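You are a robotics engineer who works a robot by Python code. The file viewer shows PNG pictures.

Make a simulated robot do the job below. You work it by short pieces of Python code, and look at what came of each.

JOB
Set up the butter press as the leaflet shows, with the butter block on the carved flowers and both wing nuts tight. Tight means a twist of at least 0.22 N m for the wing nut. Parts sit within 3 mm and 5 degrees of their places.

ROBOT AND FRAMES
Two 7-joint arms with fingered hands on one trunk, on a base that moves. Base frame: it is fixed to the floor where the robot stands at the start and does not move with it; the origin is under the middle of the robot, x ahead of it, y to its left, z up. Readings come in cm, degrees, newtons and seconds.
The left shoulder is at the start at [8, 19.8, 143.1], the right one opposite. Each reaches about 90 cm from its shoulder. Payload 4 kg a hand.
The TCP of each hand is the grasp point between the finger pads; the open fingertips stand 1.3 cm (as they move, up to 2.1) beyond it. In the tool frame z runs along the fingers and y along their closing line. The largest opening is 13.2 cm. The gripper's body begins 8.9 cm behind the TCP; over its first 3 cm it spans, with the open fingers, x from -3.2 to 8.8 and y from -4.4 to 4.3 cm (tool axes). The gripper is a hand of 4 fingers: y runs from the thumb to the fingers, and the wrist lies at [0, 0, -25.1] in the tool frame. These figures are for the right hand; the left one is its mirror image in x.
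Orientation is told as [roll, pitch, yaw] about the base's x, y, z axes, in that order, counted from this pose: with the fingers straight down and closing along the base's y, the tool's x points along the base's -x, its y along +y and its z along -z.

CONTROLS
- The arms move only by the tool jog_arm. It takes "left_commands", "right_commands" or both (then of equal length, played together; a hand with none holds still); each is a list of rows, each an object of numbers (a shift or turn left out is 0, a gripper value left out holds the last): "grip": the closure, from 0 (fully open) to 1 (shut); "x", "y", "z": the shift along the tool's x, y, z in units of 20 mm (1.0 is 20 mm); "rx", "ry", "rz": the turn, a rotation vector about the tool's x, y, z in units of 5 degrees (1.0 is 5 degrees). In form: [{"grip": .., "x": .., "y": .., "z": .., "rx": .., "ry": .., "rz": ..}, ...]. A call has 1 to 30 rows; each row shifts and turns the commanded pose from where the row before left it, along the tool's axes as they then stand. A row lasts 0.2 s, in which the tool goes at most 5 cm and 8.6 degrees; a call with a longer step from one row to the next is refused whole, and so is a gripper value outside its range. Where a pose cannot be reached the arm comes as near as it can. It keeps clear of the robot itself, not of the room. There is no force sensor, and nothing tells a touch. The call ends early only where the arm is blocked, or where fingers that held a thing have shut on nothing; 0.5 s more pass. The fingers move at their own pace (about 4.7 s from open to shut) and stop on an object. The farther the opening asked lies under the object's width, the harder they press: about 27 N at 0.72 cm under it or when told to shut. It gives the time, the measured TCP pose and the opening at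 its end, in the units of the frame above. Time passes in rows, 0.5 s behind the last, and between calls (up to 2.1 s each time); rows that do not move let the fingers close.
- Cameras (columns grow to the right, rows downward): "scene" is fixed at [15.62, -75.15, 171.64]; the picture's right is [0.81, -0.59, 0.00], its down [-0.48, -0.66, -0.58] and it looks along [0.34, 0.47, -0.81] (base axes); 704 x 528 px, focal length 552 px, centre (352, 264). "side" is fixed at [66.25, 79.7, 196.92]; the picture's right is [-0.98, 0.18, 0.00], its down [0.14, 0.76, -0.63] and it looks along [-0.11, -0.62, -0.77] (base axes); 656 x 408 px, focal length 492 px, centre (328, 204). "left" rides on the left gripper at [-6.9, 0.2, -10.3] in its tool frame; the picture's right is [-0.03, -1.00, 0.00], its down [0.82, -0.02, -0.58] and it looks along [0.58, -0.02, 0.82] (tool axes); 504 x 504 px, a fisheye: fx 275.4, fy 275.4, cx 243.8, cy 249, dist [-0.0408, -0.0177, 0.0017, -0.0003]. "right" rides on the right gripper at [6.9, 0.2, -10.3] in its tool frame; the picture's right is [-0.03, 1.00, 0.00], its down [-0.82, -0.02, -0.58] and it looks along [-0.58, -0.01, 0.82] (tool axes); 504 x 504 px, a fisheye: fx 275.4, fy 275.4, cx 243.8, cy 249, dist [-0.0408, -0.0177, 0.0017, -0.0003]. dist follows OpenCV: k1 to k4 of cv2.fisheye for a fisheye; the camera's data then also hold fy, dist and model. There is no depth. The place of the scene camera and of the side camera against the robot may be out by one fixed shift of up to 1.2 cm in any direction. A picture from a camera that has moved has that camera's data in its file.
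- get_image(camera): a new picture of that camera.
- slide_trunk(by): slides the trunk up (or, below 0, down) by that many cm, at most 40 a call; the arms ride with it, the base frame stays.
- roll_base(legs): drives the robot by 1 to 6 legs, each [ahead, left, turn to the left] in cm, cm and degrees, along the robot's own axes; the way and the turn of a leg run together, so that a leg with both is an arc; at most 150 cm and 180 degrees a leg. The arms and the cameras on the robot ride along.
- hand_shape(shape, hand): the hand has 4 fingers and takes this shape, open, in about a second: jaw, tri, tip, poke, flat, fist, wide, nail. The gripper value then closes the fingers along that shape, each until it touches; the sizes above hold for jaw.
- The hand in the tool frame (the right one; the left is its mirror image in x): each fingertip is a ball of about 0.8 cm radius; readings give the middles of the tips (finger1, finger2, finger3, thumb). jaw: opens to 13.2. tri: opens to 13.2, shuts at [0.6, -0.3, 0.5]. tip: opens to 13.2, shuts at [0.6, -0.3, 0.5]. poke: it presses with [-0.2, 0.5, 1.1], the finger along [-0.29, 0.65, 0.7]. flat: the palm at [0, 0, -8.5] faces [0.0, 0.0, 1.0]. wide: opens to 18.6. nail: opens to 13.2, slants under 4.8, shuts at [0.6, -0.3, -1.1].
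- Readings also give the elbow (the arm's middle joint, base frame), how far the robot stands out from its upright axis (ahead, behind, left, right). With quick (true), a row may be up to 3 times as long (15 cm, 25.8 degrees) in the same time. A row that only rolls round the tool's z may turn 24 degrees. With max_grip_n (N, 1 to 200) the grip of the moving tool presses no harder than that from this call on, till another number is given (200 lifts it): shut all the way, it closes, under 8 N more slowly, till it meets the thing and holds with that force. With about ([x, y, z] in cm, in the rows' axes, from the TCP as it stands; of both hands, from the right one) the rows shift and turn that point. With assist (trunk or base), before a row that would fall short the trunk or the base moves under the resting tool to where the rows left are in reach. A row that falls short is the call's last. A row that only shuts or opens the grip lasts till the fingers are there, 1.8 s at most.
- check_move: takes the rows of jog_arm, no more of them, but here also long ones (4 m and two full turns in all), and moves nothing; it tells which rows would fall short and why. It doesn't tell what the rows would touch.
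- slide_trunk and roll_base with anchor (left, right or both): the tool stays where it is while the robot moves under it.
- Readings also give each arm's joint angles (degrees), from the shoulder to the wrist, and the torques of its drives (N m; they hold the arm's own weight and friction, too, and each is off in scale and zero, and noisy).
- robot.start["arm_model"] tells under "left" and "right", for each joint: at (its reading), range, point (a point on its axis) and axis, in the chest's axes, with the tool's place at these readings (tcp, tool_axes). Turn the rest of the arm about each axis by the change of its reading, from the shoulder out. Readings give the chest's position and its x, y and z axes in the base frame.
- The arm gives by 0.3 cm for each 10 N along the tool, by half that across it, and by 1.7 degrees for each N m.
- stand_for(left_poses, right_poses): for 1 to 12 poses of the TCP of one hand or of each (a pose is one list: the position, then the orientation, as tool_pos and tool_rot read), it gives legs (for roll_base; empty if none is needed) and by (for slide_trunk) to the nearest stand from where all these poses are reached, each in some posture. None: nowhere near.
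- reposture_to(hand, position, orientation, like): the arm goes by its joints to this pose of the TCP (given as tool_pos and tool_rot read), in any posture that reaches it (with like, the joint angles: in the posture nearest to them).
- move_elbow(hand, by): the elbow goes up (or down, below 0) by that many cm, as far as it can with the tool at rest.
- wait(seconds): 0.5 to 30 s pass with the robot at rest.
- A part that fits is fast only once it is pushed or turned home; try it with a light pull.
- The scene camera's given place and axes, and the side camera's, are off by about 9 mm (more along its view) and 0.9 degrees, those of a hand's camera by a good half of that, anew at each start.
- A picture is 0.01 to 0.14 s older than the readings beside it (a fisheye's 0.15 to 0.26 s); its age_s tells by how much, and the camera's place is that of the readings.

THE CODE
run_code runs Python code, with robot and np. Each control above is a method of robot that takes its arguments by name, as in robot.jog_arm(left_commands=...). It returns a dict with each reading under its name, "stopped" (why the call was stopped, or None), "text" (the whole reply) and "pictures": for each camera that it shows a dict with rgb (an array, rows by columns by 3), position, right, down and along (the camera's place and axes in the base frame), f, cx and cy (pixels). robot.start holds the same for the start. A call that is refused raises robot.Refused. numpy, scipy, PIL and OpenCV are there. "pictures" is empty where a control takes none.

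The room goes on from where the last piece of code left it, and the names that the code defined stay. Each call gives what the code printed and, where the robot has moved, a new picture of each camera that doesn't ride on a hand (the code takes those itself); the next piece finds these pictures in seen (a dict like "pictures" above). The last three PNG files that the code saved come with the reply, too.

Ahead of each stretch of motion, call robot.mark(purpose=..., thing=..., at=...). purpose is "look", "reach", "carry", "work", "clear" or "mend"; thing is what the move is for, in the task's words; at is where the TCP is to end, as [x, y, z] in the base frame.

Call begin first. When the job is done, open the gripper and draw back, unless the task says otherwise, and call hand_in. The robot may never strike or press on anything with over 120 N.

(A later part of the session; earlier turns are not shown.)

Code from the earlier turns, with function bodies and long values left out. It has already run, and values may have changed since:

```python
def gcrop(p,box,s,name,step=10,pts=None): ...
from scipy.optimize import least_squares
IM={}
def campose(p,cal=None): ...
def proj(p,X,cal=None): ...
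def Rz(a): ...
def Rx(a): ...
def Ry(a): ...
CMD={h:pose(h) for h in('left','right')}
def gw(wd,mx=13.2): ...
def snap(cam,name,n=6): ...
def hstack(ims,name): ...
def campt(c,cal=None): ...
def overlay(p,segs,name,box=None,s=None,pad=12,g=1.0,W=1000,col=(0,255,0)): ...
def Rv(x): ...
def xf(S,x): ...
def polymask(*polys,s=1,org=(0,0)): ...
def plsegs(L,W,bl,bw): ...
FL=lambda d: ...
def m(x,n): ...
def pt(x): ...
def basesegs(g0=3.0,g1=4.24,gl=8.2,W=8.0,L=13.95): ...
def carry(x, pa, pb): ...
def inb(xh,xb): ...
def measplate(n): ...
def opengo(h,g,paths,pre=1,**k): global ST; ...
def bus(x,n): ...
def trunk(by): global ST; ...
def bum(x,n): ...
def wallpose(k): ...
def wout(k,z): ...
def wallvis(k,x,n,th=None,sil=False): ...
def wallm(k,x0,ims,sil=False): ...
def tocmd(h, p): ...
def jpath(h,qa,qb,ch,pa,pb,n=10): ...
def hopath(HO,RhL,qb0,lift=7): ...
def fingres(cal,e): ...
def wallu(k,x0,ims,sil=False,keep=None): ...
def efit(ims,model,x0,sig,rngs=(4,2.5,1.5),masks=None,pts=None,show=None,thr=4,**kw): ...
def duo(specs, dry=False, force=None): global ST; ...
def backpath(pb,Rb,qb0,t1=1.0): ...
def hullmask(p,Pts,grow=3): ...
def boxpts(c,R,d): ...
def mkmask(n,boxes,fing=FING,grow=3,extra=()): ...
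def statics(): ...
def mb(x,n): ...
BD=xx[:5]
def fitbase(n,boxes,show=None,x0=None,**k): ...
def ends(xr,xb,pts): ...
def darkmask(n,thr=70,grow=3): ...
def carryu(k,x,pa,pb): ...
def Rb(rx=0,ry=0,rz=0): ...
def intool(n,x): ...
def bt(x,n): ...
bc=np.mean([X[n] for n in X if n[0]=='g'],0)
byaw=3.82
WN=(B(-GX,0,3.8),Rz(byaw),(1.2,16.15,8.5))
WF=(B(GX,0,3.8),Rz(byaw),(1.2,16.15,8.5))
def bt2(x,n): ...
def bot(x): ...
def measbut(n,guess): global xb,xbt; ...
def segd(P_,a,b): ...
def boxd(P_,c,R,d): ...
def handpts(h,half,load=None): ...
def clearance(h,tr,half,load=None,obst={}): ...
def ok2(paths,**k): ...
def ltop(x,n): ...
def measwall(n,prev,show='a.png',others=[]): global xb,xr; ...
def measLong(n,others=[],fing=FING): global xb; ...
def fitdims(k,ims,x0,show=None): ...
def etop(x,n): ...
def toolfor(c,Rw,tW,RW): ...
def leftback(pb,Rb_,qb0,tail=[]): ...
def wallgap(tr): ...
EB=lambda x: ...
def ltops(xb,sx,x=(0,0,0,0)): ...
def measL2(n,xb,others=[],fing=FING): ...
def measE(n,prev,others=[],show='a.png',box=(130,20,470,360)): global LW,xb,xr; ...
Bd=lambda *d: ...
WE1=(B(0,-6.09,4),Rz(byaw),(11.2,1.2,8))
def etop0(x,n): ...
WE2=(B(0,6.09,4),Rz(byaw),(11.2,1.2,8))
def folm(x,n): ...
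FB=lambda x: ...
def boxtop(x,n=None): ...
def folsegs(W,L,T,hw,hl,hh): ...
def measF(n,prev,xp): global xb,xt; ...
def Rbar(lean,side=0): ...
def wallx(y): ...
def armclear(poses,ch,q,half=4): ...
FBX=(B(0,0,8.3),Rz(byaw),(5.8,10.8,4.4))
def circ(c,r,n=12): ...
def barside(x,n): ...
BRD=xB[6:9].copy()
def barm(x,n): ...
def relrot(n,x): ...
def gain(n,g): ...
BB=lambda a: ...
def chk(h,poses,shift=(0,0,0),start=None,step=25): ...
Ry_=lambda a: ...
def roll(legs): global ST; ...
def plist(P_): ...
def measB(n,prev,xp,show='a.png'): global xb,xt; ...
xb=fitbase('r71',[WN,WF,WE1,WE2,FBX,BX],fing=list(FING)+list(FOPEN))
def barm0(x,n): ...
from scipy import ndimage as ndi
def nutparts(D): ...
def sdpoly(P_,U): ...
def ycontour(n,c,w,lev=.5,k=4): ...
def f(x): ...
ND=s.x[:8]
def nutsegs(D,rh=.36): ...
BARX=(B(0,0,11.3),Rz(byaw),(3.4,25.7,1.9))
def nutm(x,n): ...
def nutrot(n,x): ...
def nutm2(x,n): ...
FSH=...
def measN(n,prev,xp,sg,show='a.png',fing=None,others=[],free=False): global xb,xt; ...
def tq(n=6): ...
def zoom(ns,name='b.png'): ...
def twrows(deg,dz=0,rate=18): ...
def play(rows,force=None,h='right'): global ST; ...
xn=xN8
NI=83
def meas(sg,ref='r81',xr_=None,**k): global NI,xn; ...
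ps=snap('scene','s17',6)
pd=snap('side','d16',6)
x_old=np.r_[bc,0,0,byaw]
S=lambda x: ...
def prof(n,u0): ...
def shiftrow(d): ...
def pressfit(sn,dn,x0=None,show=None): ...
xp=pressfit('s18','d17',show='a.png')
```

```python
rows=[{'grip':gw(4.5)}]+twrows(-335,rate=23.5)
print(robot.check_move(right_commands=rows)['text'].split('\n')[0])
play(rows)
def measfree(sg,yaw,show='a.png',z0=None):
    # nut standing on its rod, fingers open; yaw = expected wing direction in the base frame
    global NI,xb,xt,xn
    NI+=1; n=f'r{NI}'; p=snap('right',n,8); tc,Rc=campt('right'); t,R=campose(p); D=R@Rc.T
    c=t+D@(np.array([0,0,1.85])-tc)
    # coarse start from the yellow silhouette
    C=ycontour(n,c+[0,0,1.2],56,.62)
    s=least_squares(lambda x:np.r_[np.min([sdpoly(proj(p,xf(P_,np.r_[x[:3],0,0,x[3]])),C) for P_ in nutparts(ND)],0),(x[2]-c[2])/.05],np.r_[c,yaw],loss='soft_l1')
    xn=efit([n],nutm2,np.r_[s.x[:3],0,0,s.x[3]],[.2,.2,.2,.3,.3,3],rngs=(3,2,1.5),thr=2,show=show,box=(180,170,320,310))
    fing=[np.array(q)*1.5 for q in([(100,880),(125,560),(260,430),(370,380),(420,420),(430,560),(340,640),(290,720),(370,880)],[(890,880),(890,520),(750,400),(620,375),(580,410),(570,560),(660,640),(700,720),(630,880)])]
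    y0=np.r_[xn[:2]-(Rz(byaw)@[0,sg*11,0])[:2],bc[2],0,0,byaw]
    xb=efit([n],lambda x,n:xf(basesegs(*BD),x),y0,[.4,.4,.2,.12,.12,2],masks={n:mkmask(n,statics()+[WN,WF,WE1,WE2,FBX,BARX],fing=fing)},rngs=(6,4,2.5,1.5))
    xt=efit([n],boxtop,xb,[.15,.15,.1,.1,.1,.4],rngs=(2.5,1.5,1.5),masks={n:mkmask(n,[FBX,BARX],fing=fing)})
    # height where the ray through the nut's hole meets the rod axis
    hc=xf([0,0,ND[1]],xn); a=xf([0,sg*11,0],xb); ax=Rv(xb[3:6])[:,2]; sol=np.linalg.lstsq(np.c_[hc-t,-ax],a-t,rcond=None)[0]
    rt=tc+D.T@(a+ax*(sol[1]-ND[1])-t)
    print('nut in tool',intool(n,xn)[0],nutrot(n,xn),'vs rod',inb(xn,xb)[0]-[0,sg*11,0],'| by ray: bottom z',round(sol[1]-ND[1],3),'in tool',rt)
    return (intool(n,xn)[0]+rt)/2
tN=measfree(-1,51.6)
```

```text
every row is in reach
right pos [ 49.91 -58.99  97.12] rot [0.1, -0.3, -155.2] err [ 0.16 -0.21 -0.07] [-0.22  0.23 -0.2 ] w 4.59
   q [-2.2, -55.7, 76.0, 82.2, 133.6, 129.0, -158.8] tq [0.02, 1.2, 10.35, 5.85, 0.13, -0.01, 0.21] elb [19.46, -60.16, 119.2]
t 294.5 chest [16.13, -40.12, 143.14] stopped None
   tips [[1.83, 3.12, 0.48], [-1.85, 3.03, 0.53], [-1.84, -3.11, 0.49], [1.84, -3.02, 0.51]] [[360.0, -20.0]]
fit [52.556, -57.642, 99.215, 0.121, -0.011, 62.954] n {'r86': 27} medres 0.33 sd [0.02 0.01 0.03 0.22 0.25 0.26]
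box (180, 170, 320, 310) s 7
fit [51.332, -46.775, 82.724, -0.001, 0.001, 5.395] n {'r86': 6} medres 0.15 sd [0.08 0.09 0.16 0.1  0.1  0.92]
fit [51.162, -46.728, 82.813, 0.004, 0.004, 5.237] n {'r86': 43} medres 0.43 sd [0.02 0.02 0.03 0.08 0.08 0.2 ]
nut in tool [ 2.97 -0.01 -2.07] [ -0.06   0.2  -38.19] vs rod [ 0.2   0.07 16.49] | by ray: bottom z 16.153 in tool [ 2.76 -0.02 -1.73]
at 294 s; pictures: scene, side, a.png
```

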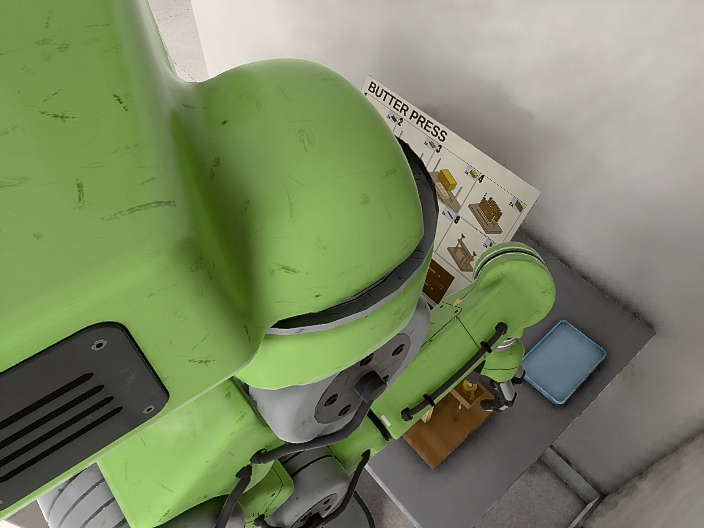

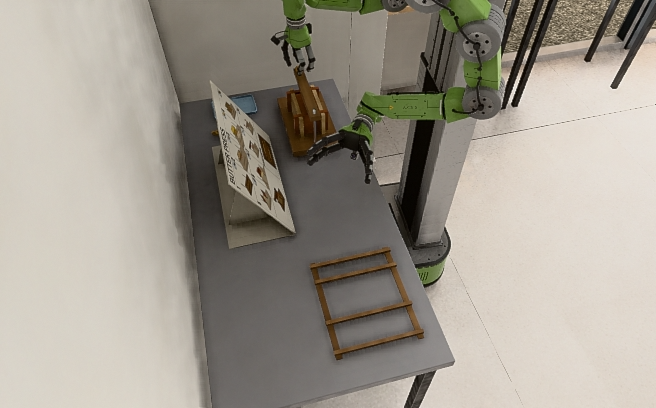

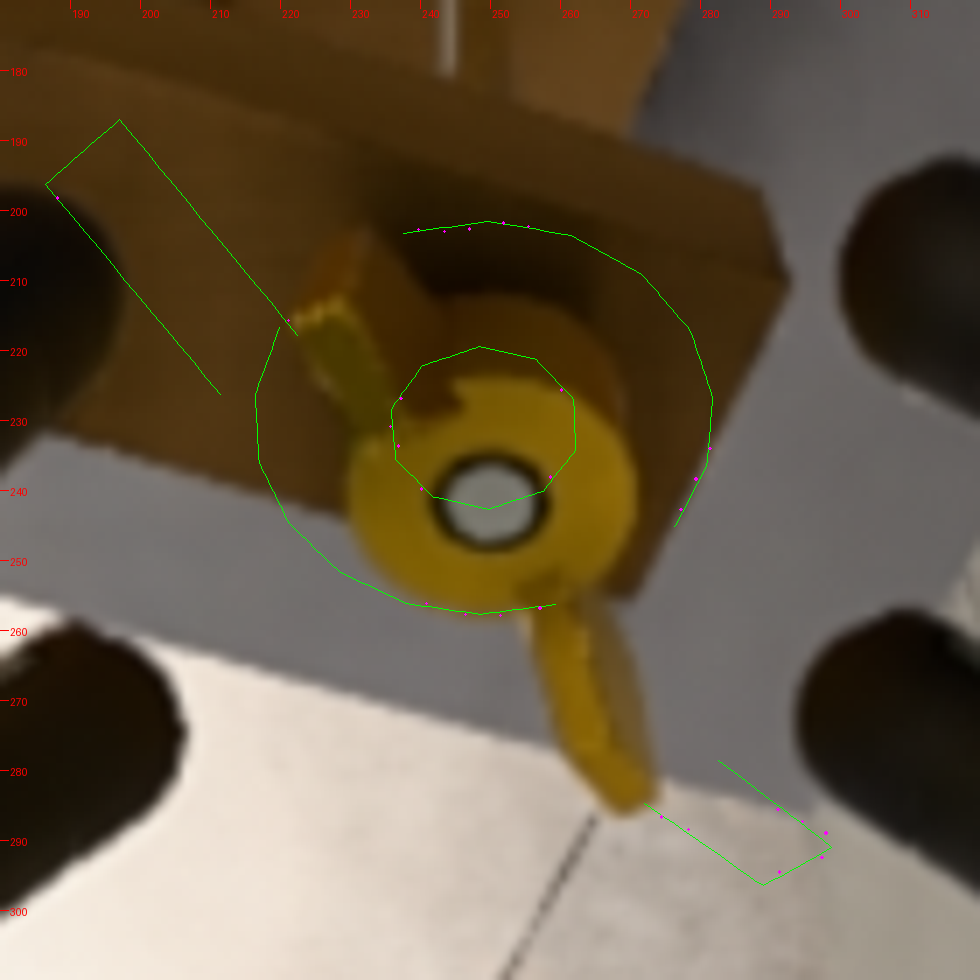

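```python
FWIDE=[np.array(q)*1.5 for q in([(100,880),(125,560),(260,430),(370,380),(420,420),(430,560),(340,640),(290,720),(370,880)],[(890,880),(890,520),(750,400),(620,375),(580,410),(570,560),(660,640),(700,720),(630,880)])]
def measfree(sg,mis,show='a.png',new=True,fing=FWIDE,c0=(0,.02,1.8),others=[]):
    # nut on its rod; mis = expected wing angle (CCW) from the tool's x
    global NI,xb,xt,xn,ZB
    if new: NI+=1; snap('right',f'r{NI}',8)
    n=f'r{NI}'; p=IM[n]; tc,Rc=campt('right'); t,R=campose(p); D=R@Rc.T
    c=t+D@(np.array(c0)-tc); yaw=np.degrees(np.arctan2(D[1,0],D[0,0]))+mis
    xn=efit([n],nutm2,np.r_[c,0,0,yaw],[.2,.2,.2,.3,.3,4],rngs=(4,3,2,1.5),thr=2,show=show,box=(180,170,320,310))
    y0=np.r_[xn[:2]-(Rz(byaw)@[0,sg*11,0])[:2],bc[2],0,0,byaw]
    xb=efit([n],lambda x,n:xf(basesegs(*BD),x),y0,[.4,.4,.2,.12,.12,2],masks={n:mkmask(n,statics()+[WN,WF,WE1,WE2,FBX,BARX]+others,fing=fing)},rngs=(6,4,2.5,1.5))
    xt=efit([n],boxtop,xb,[.15,.15,.1,.1,.1,.4],rngs=(2.5,1.5,1.5),masks={n:mkmask(n,[FBX,BARX]+others,fing=fing)})
    hc=xf([0,0,ND[1]],xn); a=xf([0,sg*11,0],xb); ax=Rv(xb[3:6])[:,2]; sol=np.linalg.lstsq(np.c_[hc-t,-ax],a-t,rcond=None)[0]
    rt=tc+D.T@(a+ax*(sol[1]-ND[1])-t); ZB=sol[1]-ND[1]
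    print('nut in tool',intool(n,xn)[0],nutrot(n,xn),'vs rod',inb(xn,xb)[0]-[0,sg*11,0],'| by ray: bottom z',round(ZB,3),'in tool',rt)
    return (intool(n,xn)[0]+rt)/2
tN=measfree(-1,26,new=False)
```

```text
fit [49.915, -58.903, 95.382, -0.042, 0.074, 51.414] n {'r86': 54} medres 0.16 sd [0.03 0.02 0.04 0.22 0.24 0.26]
box (180, 170, 320, 310) s 7
fit [49.095, -47.926, 82.537, -0.012, 0.005, 3.676] n {'r86': 94} medres 0.09 sd [0.01 0.02 0.04 0.1  0.1  0.05]
fit [49.152, -47.93, 82.585, -0.018, -0.013, 3.681] n {'r86': 92} medres 0.2 sd [0.01 0.02 0.02 0.08 0.08 0.07]
nut in tool [0.06 0.03 1.78] [ -0.21   0.18 -26.65] vs rod [ 0.11 -0.01 12.84] | by ray: bottom z 12.688 in tool [-0.04 -0.02  1.93]
at 294 s; pictures: a.png
```

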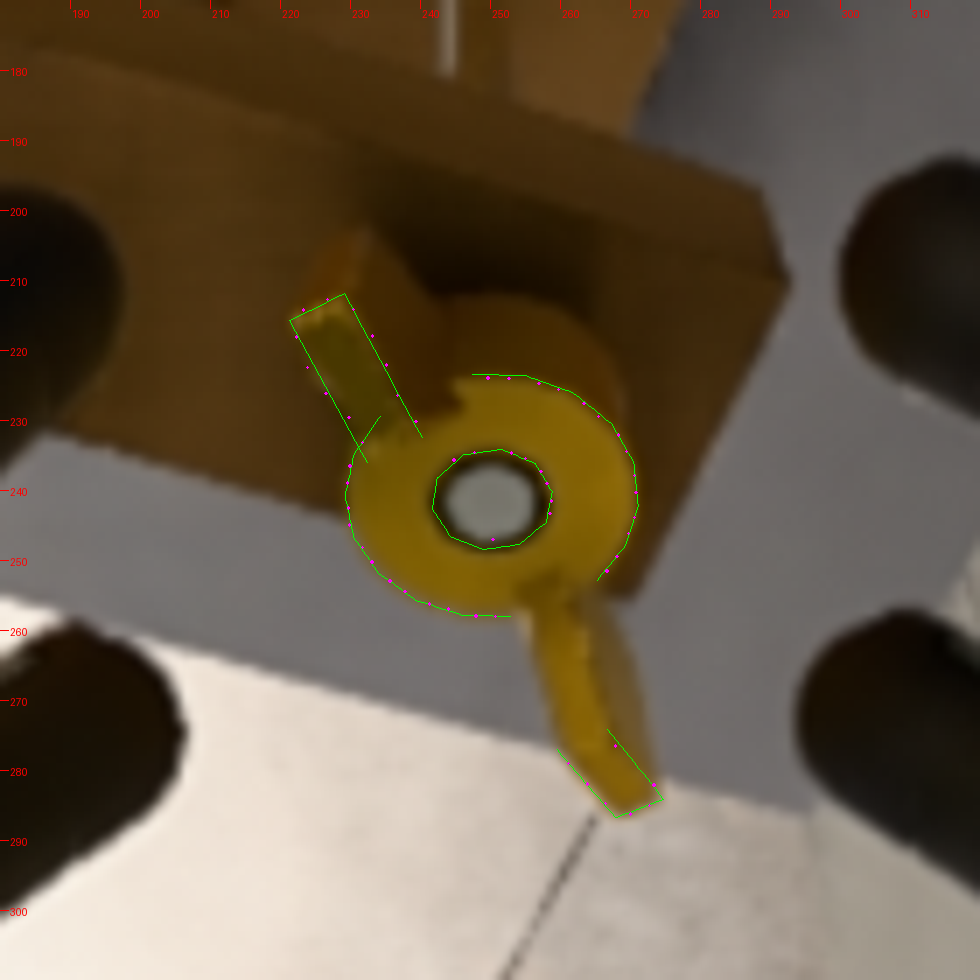

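```python
play([{'grip':1.0}],force=16)
tN=measfree(-1,1,fing=FSH)
```

```text
right pos [ 49.9  -59.04  97.07] rot [0.1, -0.3, -155.2] err [ 0.15 -0.26 -0.12] [-0.22  0.23 -0.2 ] w 0.95
   q [-2.2, -55.7, 76.0, 82.2, 133.6, 128.9, -158.8] tq [0.17, 1.91, 10.7, 6.34, 0.4, 0.24, 0.27] elb [19.46, -60.16, 119.2]
t 297.6 chest [16.14, -40.15, 143.14] stopped None
   tips [[1.79, 0.01, 0.26], [-1.84, 1.43, 0.36], [-1.83, -0.14, 0.43], [1.76, -1.29, 0.31]] [[360.0, -20.0]]
fit [49.872, -58.881, 95.521, -0.034, 0.016, 23.871] n {'r87': 42} medres 0.23 sd [0.04 0.02 0.06 0.24 0.25 0.37]
box (180, 170, 320, 310) s 7
fit [49.064, -47.925, 82.703, -0.003, -0.002, 3.753] n {'r87': 94} medres 0.08 sd [0.01 0.02 0.04 0.1  0.1  0.05]
fit [49.112, -47.925, 82.748, -0.015, -0.027, 3.73] n {'r87': 91} medres 0.19 sd [0.01 0.02 0.02 0.08 0.08 0.07]
nut in tool [ 0.07 -0.05  1.59] [-0.1   0.26  0.94] vs rod [ 0.09  0.01 12.82] | by ray: bottom z 12.686 in tool [-0.02 -0.06  1.72]
at 298 s; pictures: scene, side, a.png
```

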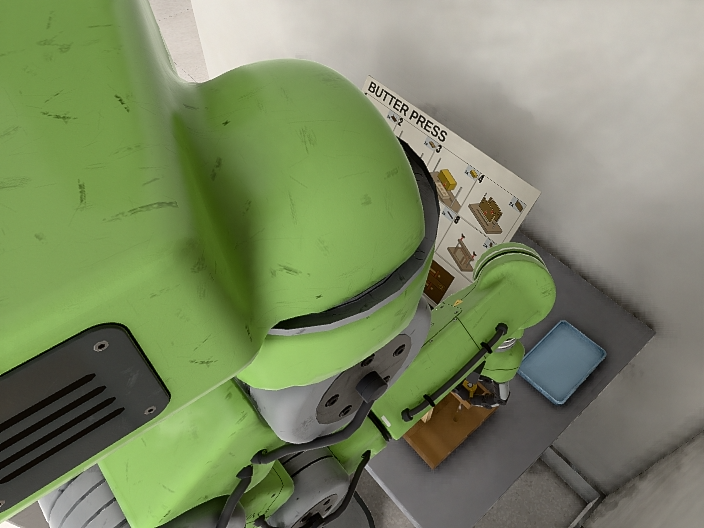

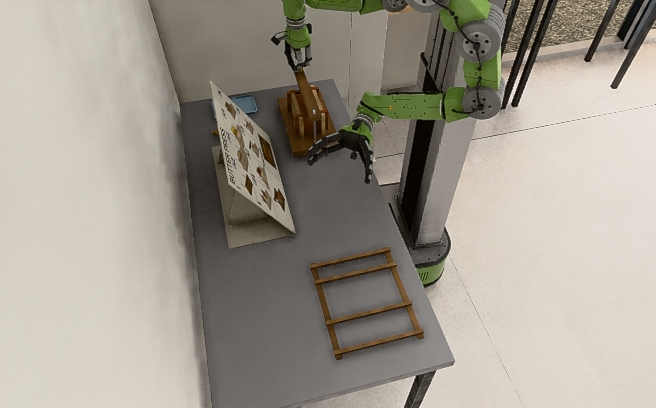

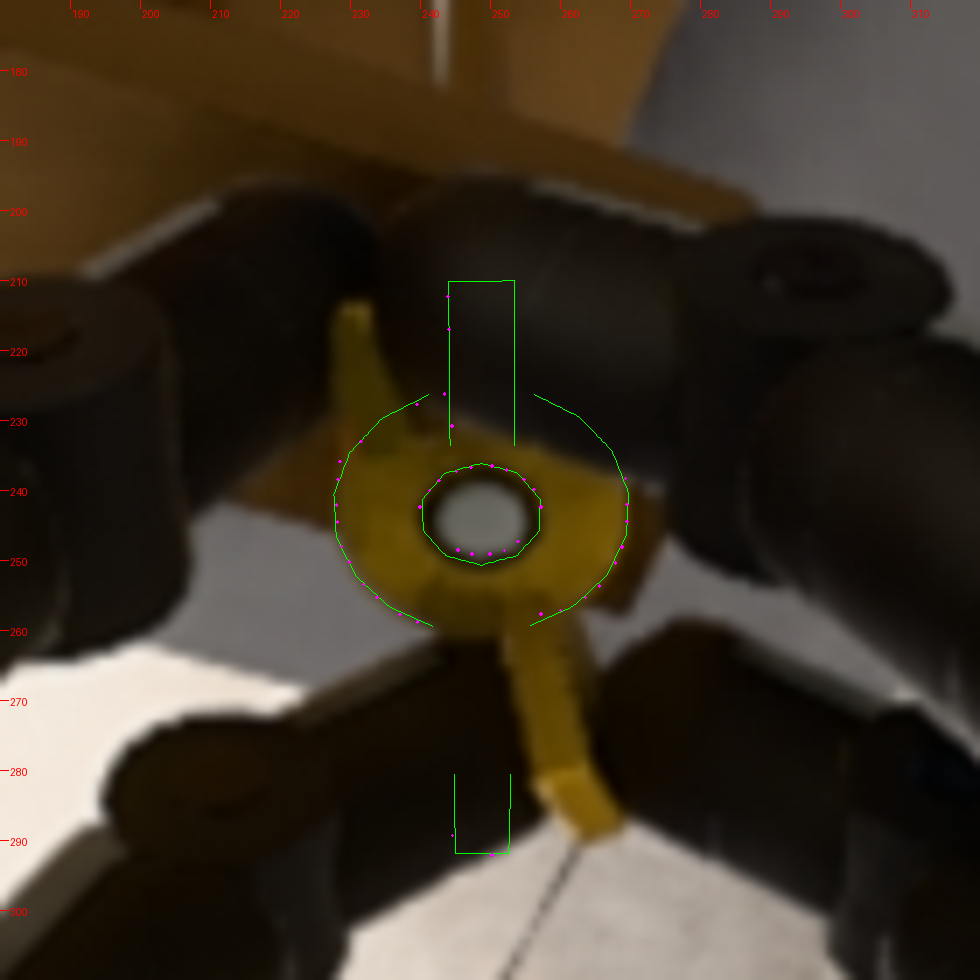

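```python
rows=twrows(348,dz=.16,rate=18)
print(robot.check_move(right_commands=rows)['text'].split('\n')[0])
try:
    play(rows); FEED=True
except robot.Refused as e:
    print('refused',e); FEED=False
    play(shiftrow([0,0,-.16])+twrows(348,rate=18))
tN=measfree(-1,21,fing=FSH)
snap('scene','s19',6); snap('side','d18',6); xp=pressfit('s19','d18',xp); prof(f'r{NI}',250)
```

```text
every row is in reach
right pos [ 49.97 -58.91  97.  ] rot [-0.1, 0.0, -143.0] err [ 0.22 -0.13 -0.03] [ 0.08  0.06 -0.  ] w 1.02
   q [-2.0, -25.9, 28.2, 114.6, 109.6, 159.8, 164.7] tq [0.39, 3.83, 8.27, 5.58, 0.31, 0.24, 0.21] elb [21.08, -60.05, 111.51]
t 302.2 chest [16.11, -40.06, 143.31] stopped None
   tips [[1.74, 0.1, 0.28], [-1.84, 1.43, 0.36], [-1.83, -0.14, 0.43], [1.77, -1.41, 0.38]] [[10.0, -360.0]]
fit [50.031, -58.815, 95.454, -0.083, 0.047, 56.836] n {'r88': 54} medres 0.2 sd [0.03 0.02 0.05 0.22 0.23 0.22]
box (180, 170, 320, 310) s 7
fit [49.786, -47.84, 82.888, 0.001, -0.008, 0.809] n {'r88': 101} medres 0.05 sd [0.01 0.03 0.07 0.1  0.1  0.05]
fit [49.805, -47.898, 82.709, -0.002, -0.023, 0.866] n {'r88': 115} medres 0.21 sd [0.01 0.01 0.02 0.08 0.08 0.06]
nut in tool [ 0.12 -0.02  1.53] [ -0.11  -0.12 -19.82] vs rod [ 0.09  0.02 12.57] | by ray: bottom z 12.435 in tool [ 0.03 -0.05  1.66]
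fit [49.225, -48.241, 3.611] n {'d18': 46, 's19': 24} medres 0.25 sd [0.03 0.02 0.16]
r88
 v [228 229 230 231 232 233 234 235 236 237 238 239 240 241 242 243 244 245 246 247 248 249 250 251 252 253 254 255 256 257 258 259 260 261]
 R [ 27  39  54  62  66  67  67  61  48  35  32  46  76 106 108 107 107 107 108 109 112 110  80  70  79  79  72  66  63  64  63  56  41  28]
 B [12 16 19 15  8  3  4  6  6  6 11 30 63 92 96 94 94 95 95 97 98 90 45 14  8  4  0  0  0  1  3  2  0  0]
at 302 s; pictures: scene, side, a.png
```

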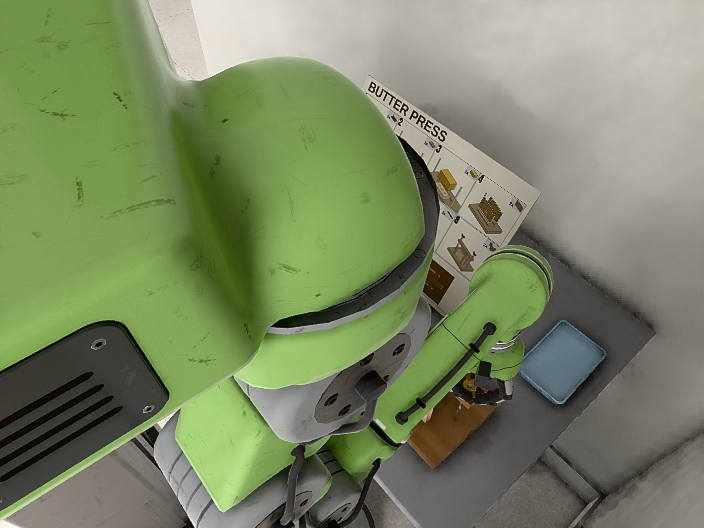

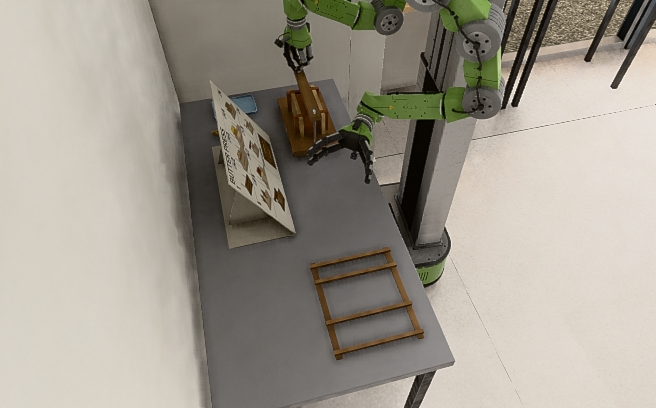

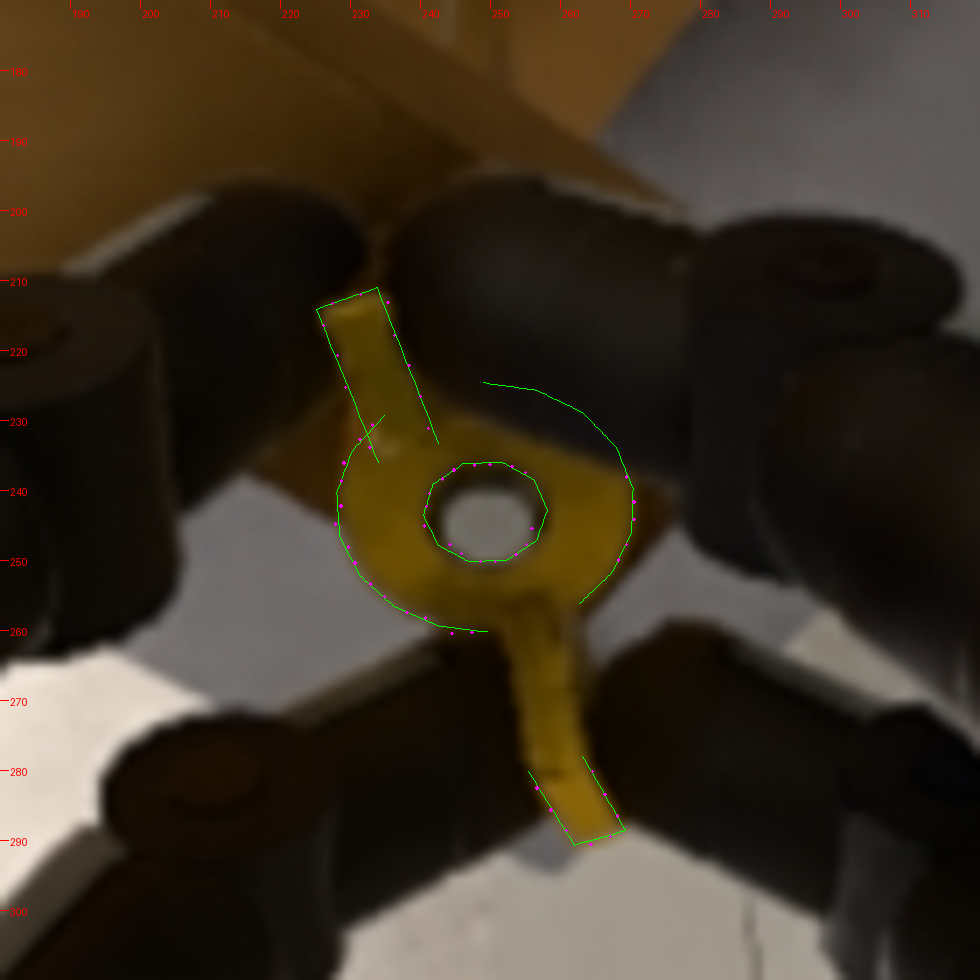

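```python
rows=[{'grip':gw(4.3)}]+twrows(-364,dz=-.2,rate=23.5)
t_=robot.check_move(right_commands=rows)['text'].split('\n')[0]; print(t_); assert 'short' not in t_
play(rows)
tN=measfree(-1,19,c0=(0,.02,1.9))
def protr(n):
    # how far the rod's tip stands above the hub, from the picture
    p=IM[n]; best=None
    def m(x,n_): return xf(np.array(circ((x[1],x[2],ND[1]+x[0]),.3,8)),xn)
    for h0 in np.arange(-.1,.7,.05):
        U=proj(p,xf(np.array([c[0] for c in circ((0,0,ND[1]+h0),.22,16)]),xn)); V=proj(p,xf(np.array([c[0] for c in circ((0,0,ND[1]+h0),.38,16)]),xn))
        g=lambda W_:ndi.map_coordinates(p['rgb'][...,2].astype(float),[W_[:,1]-.5,W_[:,0]-.5],order=1).mean()
        s=g(U)-g(V)
        if best is None or s>best[0]: best=(s,h0)
    return efit([n],m,[best[1],0,0],[.2,.005,.005],rngs=(1.5,1.5),thr=2)[0]
print('protrusion',protr(f'r{NI}'))
gcrop(gain(f'r{NI}',2.2),(195,180,305,300),9,'b.png');
```

```text
every row is in reach
right pos [ 49.93 -58.81  97.27] rot [-0.2, -0.1, -138.8] err [ 0.18 -0.03  0.04] [0.08 0.21 0.2 ] w 4.43
   q [-2.2, -59.5, 81.5, 78.6, 135.8, 125.7, -173.1] tq [0.19, 1.89, 10.5, 5.65, 0.02, 0.22, 0.21] elb [19.16, -60.23, 119.88]
t 307.3 chest [16.16, -40.12, 142.95] stopped None
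   tips [[1.8, 2.86, 0.48], [-1.75, 2.9, 0.43], [-1.79, -2.95, 0.51], [1.87, -2.96, 0.51]] [[360.0, 0.0]]
fit [49.96, -58.902, 95.387, -0.001, 0.072, 57.345] n {'r89': 59} medres 0.2 sd [0.03 0.02 0.05 0.22 0.24 0.27]
box (180, 170, 320, 310) s 7
fit [48.957, -47.946, 82.743, -0.001, -0.001, 4.714] n {'r89': 78} medres 0.05 sd [0.02 0.05 0.16 0.1  0.1  0.06]
fit [49.013, -47.967, 82.699, -0.018, -0.015, 4.647] n {'r89': 91} medres 0.17 sd [0.01 0.01 0.02 0.08 0.08 0.06]
nut in tool [0.02 0.03 1.8 ] [ -0.19  -0.09 -16.09] vs rod [ 0.1  -0.   12.64] | by ray: bottom z 12.522 in tool [-0.06 -0.03  1.92]
fit [0.158, 0.001, 0.002] n {'r89': 16} medres 0.24 sd [0.02 0.   0.  ]
protrusion 0.15759927810230367
at 307 s; pictures: scene, side, a.png, b.png
```

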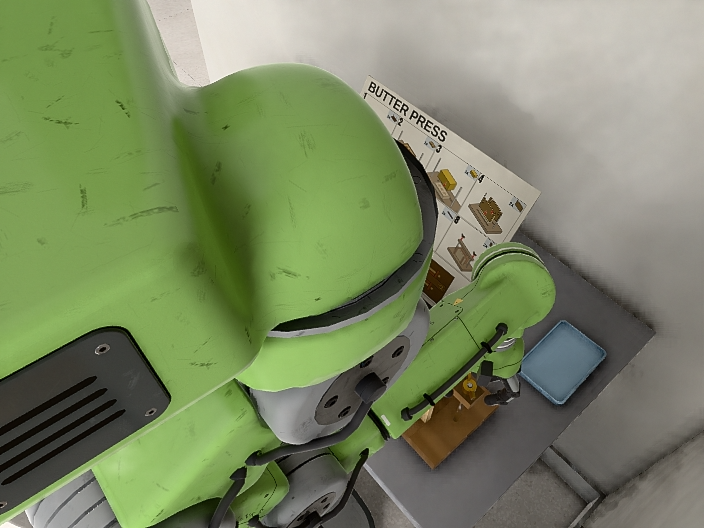

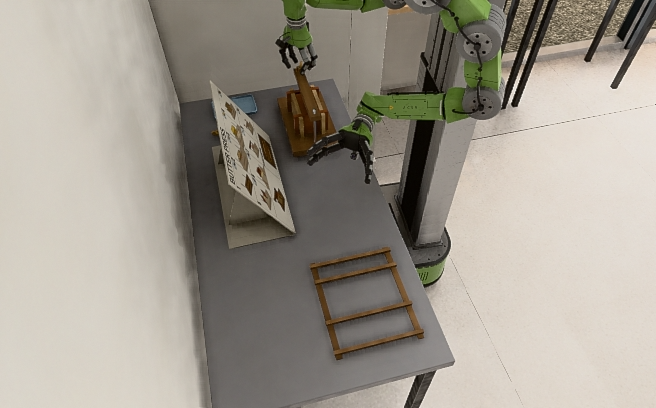

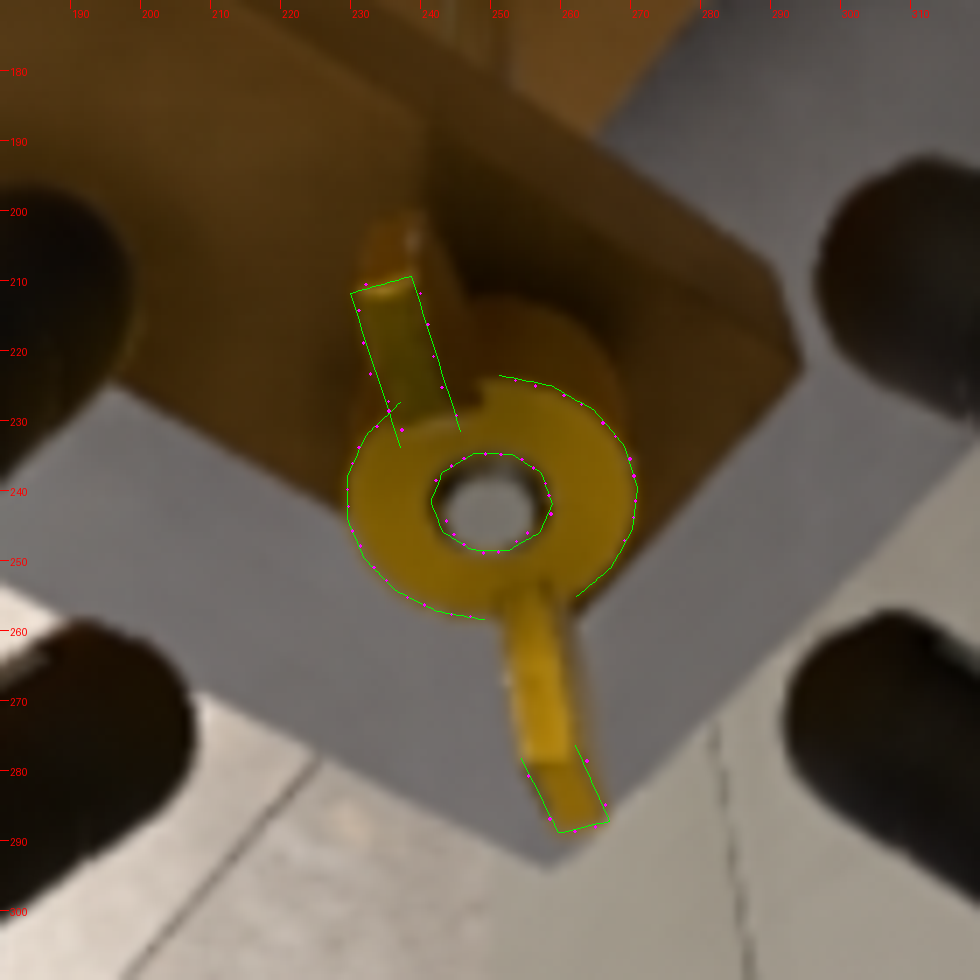

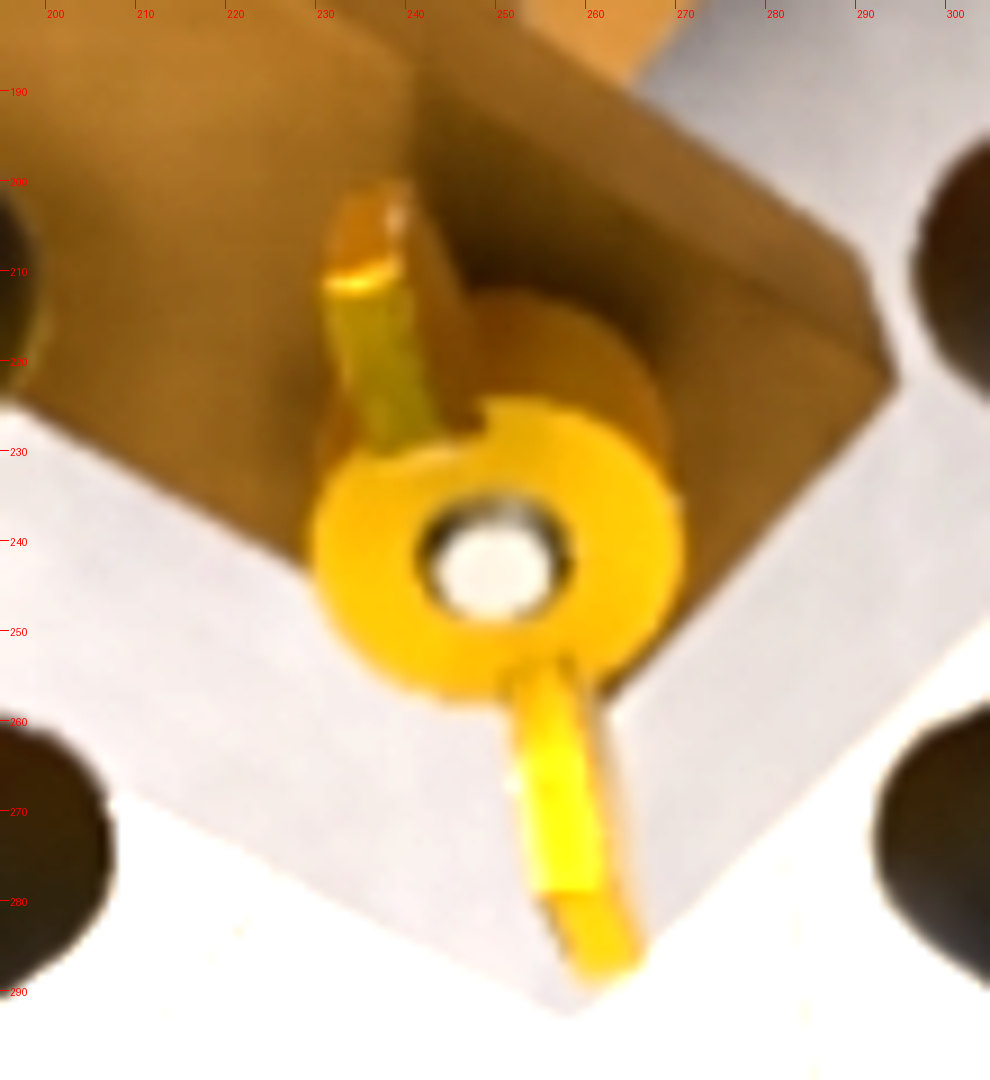

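```python
def gapfit(n,sg,show='b.png',fing=FWIDE):
    # one rigid model: nut hub + bar edges about the same axis; returns hub height, gap, bar tilt
    yb=xb[5]; p=IM[n]; t,R=campose(p); a0=np.degrees(np.arctan2(t[1]-xn[1],t[0]-xn[0]))
    hc=xf([0,0,ND[1]],xn); a=xf([0,sg*11,0],xb); ax=Rv(xb[3:6])[:,2]; sol=np.linalg.lstsq(np.c_[hc-t,-ax],a-t,rcond=None)[0]; hc=t+(hc-t)*sol[0]; Rr=ND[0]*sol[0]
    def m(x,n_):
        H,g,tilt,T=x
        an=np.radians(np.linspace(a0-65,a0-5,5)); P_=hc+np.c_[Rr*np.cos(an),Rr*np.sin(an),np.full(5,-H)]; S=[(P_[i],P_[i+1]) for i in range(4)]
        w=BRD[0]/2; e=sg*(BRD[1]/2-11); Rb_=Rv(xb[3:6])@Rx(tilt); f_=-sg*20
        Q=np.array([((w,f_,0),(w,e,0)),((-w,f_,0),(-w,-sg*1.5,0)),((w,e,0),(0,e,0)),((w,f_,-T),(w,e,-T))])
        if (Rv(xb[3:6]).T@(t-hc))[0]<0: Q=Q*[-1,1,1]
        return np.vstack([S,Q@Rb_.T+hc-[0,0,H+g]])
    x=efit([n],m,[1.15,.3,0,1.7],[.2,.3,1,.2],rngs=(3,2,1.5),thr=1.2,masks={n:mkmask(n,[],fing=fing)},show=show); return x
gapfit('r86',-1); gapfit('r89',-1)
```

```text
fit [1.046, 0.374, -2.145, 1.791] n {'r86': 188} medres 0.21 sd [0.03 0.03 0.07 0.01]
box (0, 116, 305, 254) s 3
fit [1.145, 0.226, 0.439, 1.742] n {'r89': 153} medres 0.16 sd [0.02 0.03 0.08 0.02]
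box (0, 49, 307, 255) s 3
at 307 s; pictures: b.png
```

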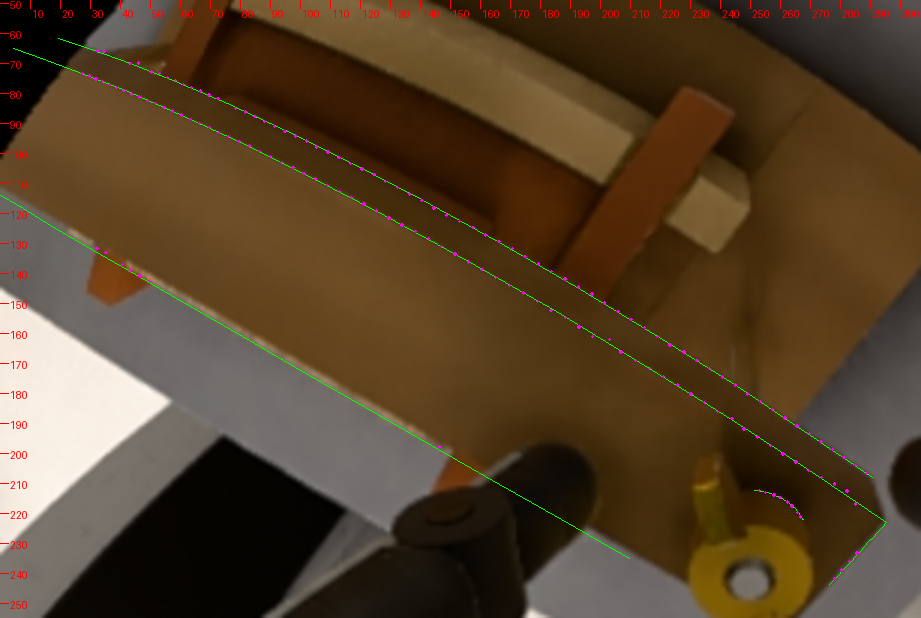

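```python
play([{'grip':1.0}]+twrows(356,dz=.14,rate=20),force=16)
tN=measfree(-1,13,fing=FSH); print('protrusion',protr(f'r{NI}')); gapfit(f'r{NI}',-1,fing=FSH)
```

```text
right pos [ 49.91 -58.8   97.02] rot [-0.3, 0.0, -135.3] err [ 0.16 -0.02 -0.07] [ 0.21  0.21 -0.3 ] w 0.33
   q [-1.9, -28.4, 32.5, 111.7, 112.2, 157.1, 159.4] tq [0.61, 3.52, 9.38, 6.02, -0.17, -0.29, 0.24] elb [20.9, -60.05, 111.8]
t 313.7 chest [16.13, -40.12, 143.19] stopped None
   tips [[1.89, 0.47, 0.38], [-1.85, 0.97, 0.38], [-1.84, -0.41, 0.4], [1.8, -0.93, 0.54]] [[20.0, -360.0]]
fit [49.916, -58.926, 95.463, 0.029, 0.077, 52.542] n {'r90': 48} medres 0.26 sd [0.03 0.03 0.05 0.23 0.23 0.25]
box (180, 170, 320, 310) s 7
fit [49.124, -48.029, 82.753, -0.001, -0.001, 3.64] n {'r90': 68} medres 0.05 sd [0.02 0.05 0.16 0.1  0.1  0.07]
fit [49.146, -48.019, 82.816, 0.016, -0.043, 3.679] n {'r90': 102} medres 0.18 sd [0.01 0.01 0.02 0.08 0.08 0.06]
nut in tool [0.06 0.02 1.6 ] [-0.4  -0.09 -7.78] vs rod [ 0.1   0.07 12.71] | by ray: bottom z 12.523 in tool [-0.07  0.01  1.78]
fit [0.294, 0.0, 0.0] n {'r90': 16} medres 0.15 sd [0.02 0.   0.  ]
protrusion 0.2937976264092452
fit [1.147, 0.293, 0.225, 1.502] n {'r90': 111} medres 0.17 sd [0.14 0.14 0.1  0.02]
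box (0, 30, 307, 258) s 3
at 314 s; pictures: scene, side, a.png, b.png
```

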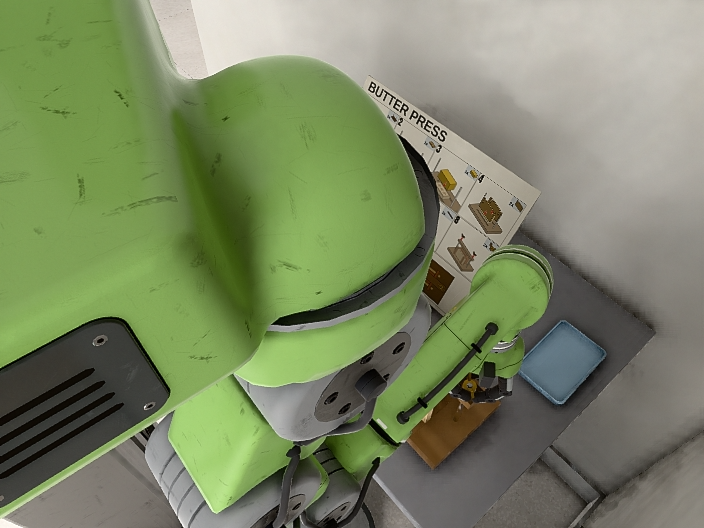

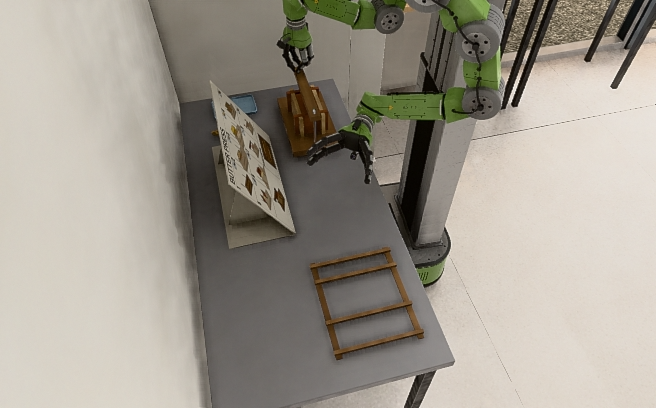

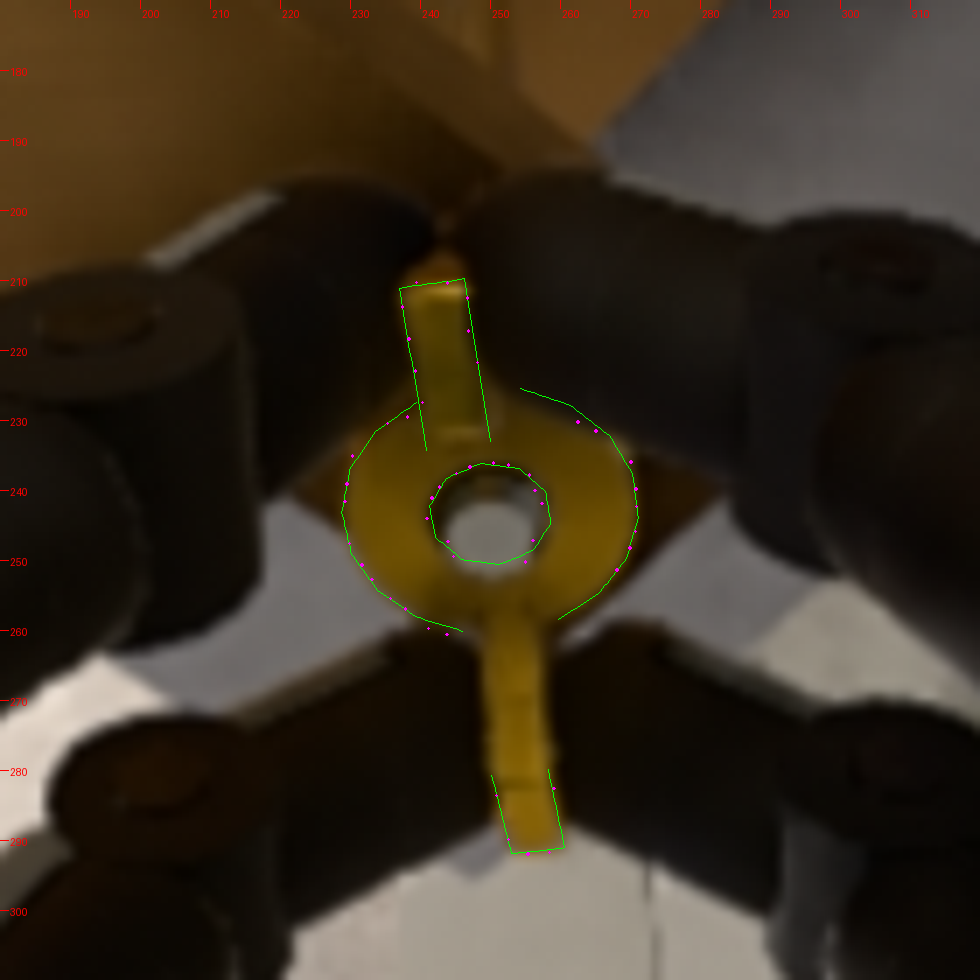

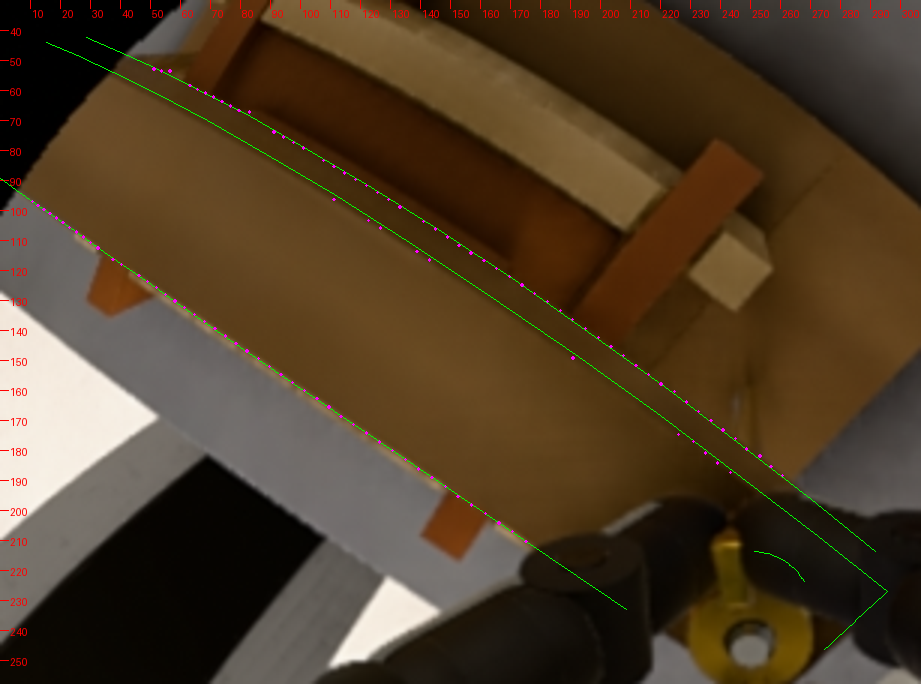

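```python
rows=[{'grip':gw(4.3)}]+twrows(-354,dz=-.14,rate=23.5)
t_=robot.check_move(right_commands=rows)['text'].split('\n')[0]; print(t_); assert 'short' not in t_
play(rows)
tN=measfree(-1,13,c0=(0,.02,1.9)); print('protrusion',protr(f'r{NI}'))
gapfit(f'r{NI}',-1)
snap('scene','s20',8); snap('side','d19',8); xp=pressfit('s20','d19',xp)
hstack([gcrop(IM['s20'],(450,365,490,410),12,'/tmp/x.jpg'),gcrop(gain(f'r{NI}',2.2),(205,185,295,275),6,'/tmp/x.jpg')],'c.png')
```

```text
every row is in reach
right pos [ 49.88 -58.98  97.13] rot [-0.1, -0.2, -141.0] err [ 0.13 -0.2  -0.1 ] [-0.05  0.22 -0.  ] w 4.29
   q [-2.2, -59.7, 82.2, 77.5, 136.2, 124.8, -170.5] tq [0.77, 0.55, 10.33, 5.24, 0.11, 0.08, 0.17] elb [19.3, -60.04, 120.65]
t 318.7 chest [16.12, -40.14, 143.19] stopped None
   tips [[1.8, 2.88, 0.51], [-1.79, 2.9, 0.51], [-1.88, -2.94, 0.56], [1.8, -3.1, 0.42]] [[360.0, 0.0]]
fit [50.053, -58.952, 95.39, -0.015, 0.052, 56.371] n {'r91': 59} medres 0.22 sd [0.03 0.02 0.05 0.22 0.23 0.26]
box (180, 170, 320, 310) s 7
fit [48.411, -48.132, 82.736, -0.003, -0.006, 8.071] n {'r91': 83} medres 0.05 sd [0.02 0.05 0.17 0.1  0.1  0.05]
fit [48.436, -48.11, 82.801, -0.044, 0.036, 8.12] n {'r91': 93} medres 0.17 sd [0.01 0.01 0.02 0.08 0.08 0.07]
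nut in tool [-0.01  0.01  1.83] [ -0.14   0.1  -17.25] vs rod [ 0.11  0.06 12.65] | by ray: bottom z 12.469 in tool [-0.13  0.01  2.01]
fit [0.306, 0.0, 0.001] n {'r91': 16} medres 0.24 sd [0.02 0.   0.  ]
protrusion 0.3058274962515087
fit [1.123, 0.129, 0.251, 1.79] n {'r91': 155} medres 0.1 sd [0.02 0.03 0.07 0.01]
box (0, 74, 307, 255) s 3
fit [49.217, -48.218, 3.709] n {'d19': 46, 's20': 26} medres 0.26 sd [0.03 0.02 0.15]
at 319 s; pictures: scene, side, a.png, b.png, c.png
```

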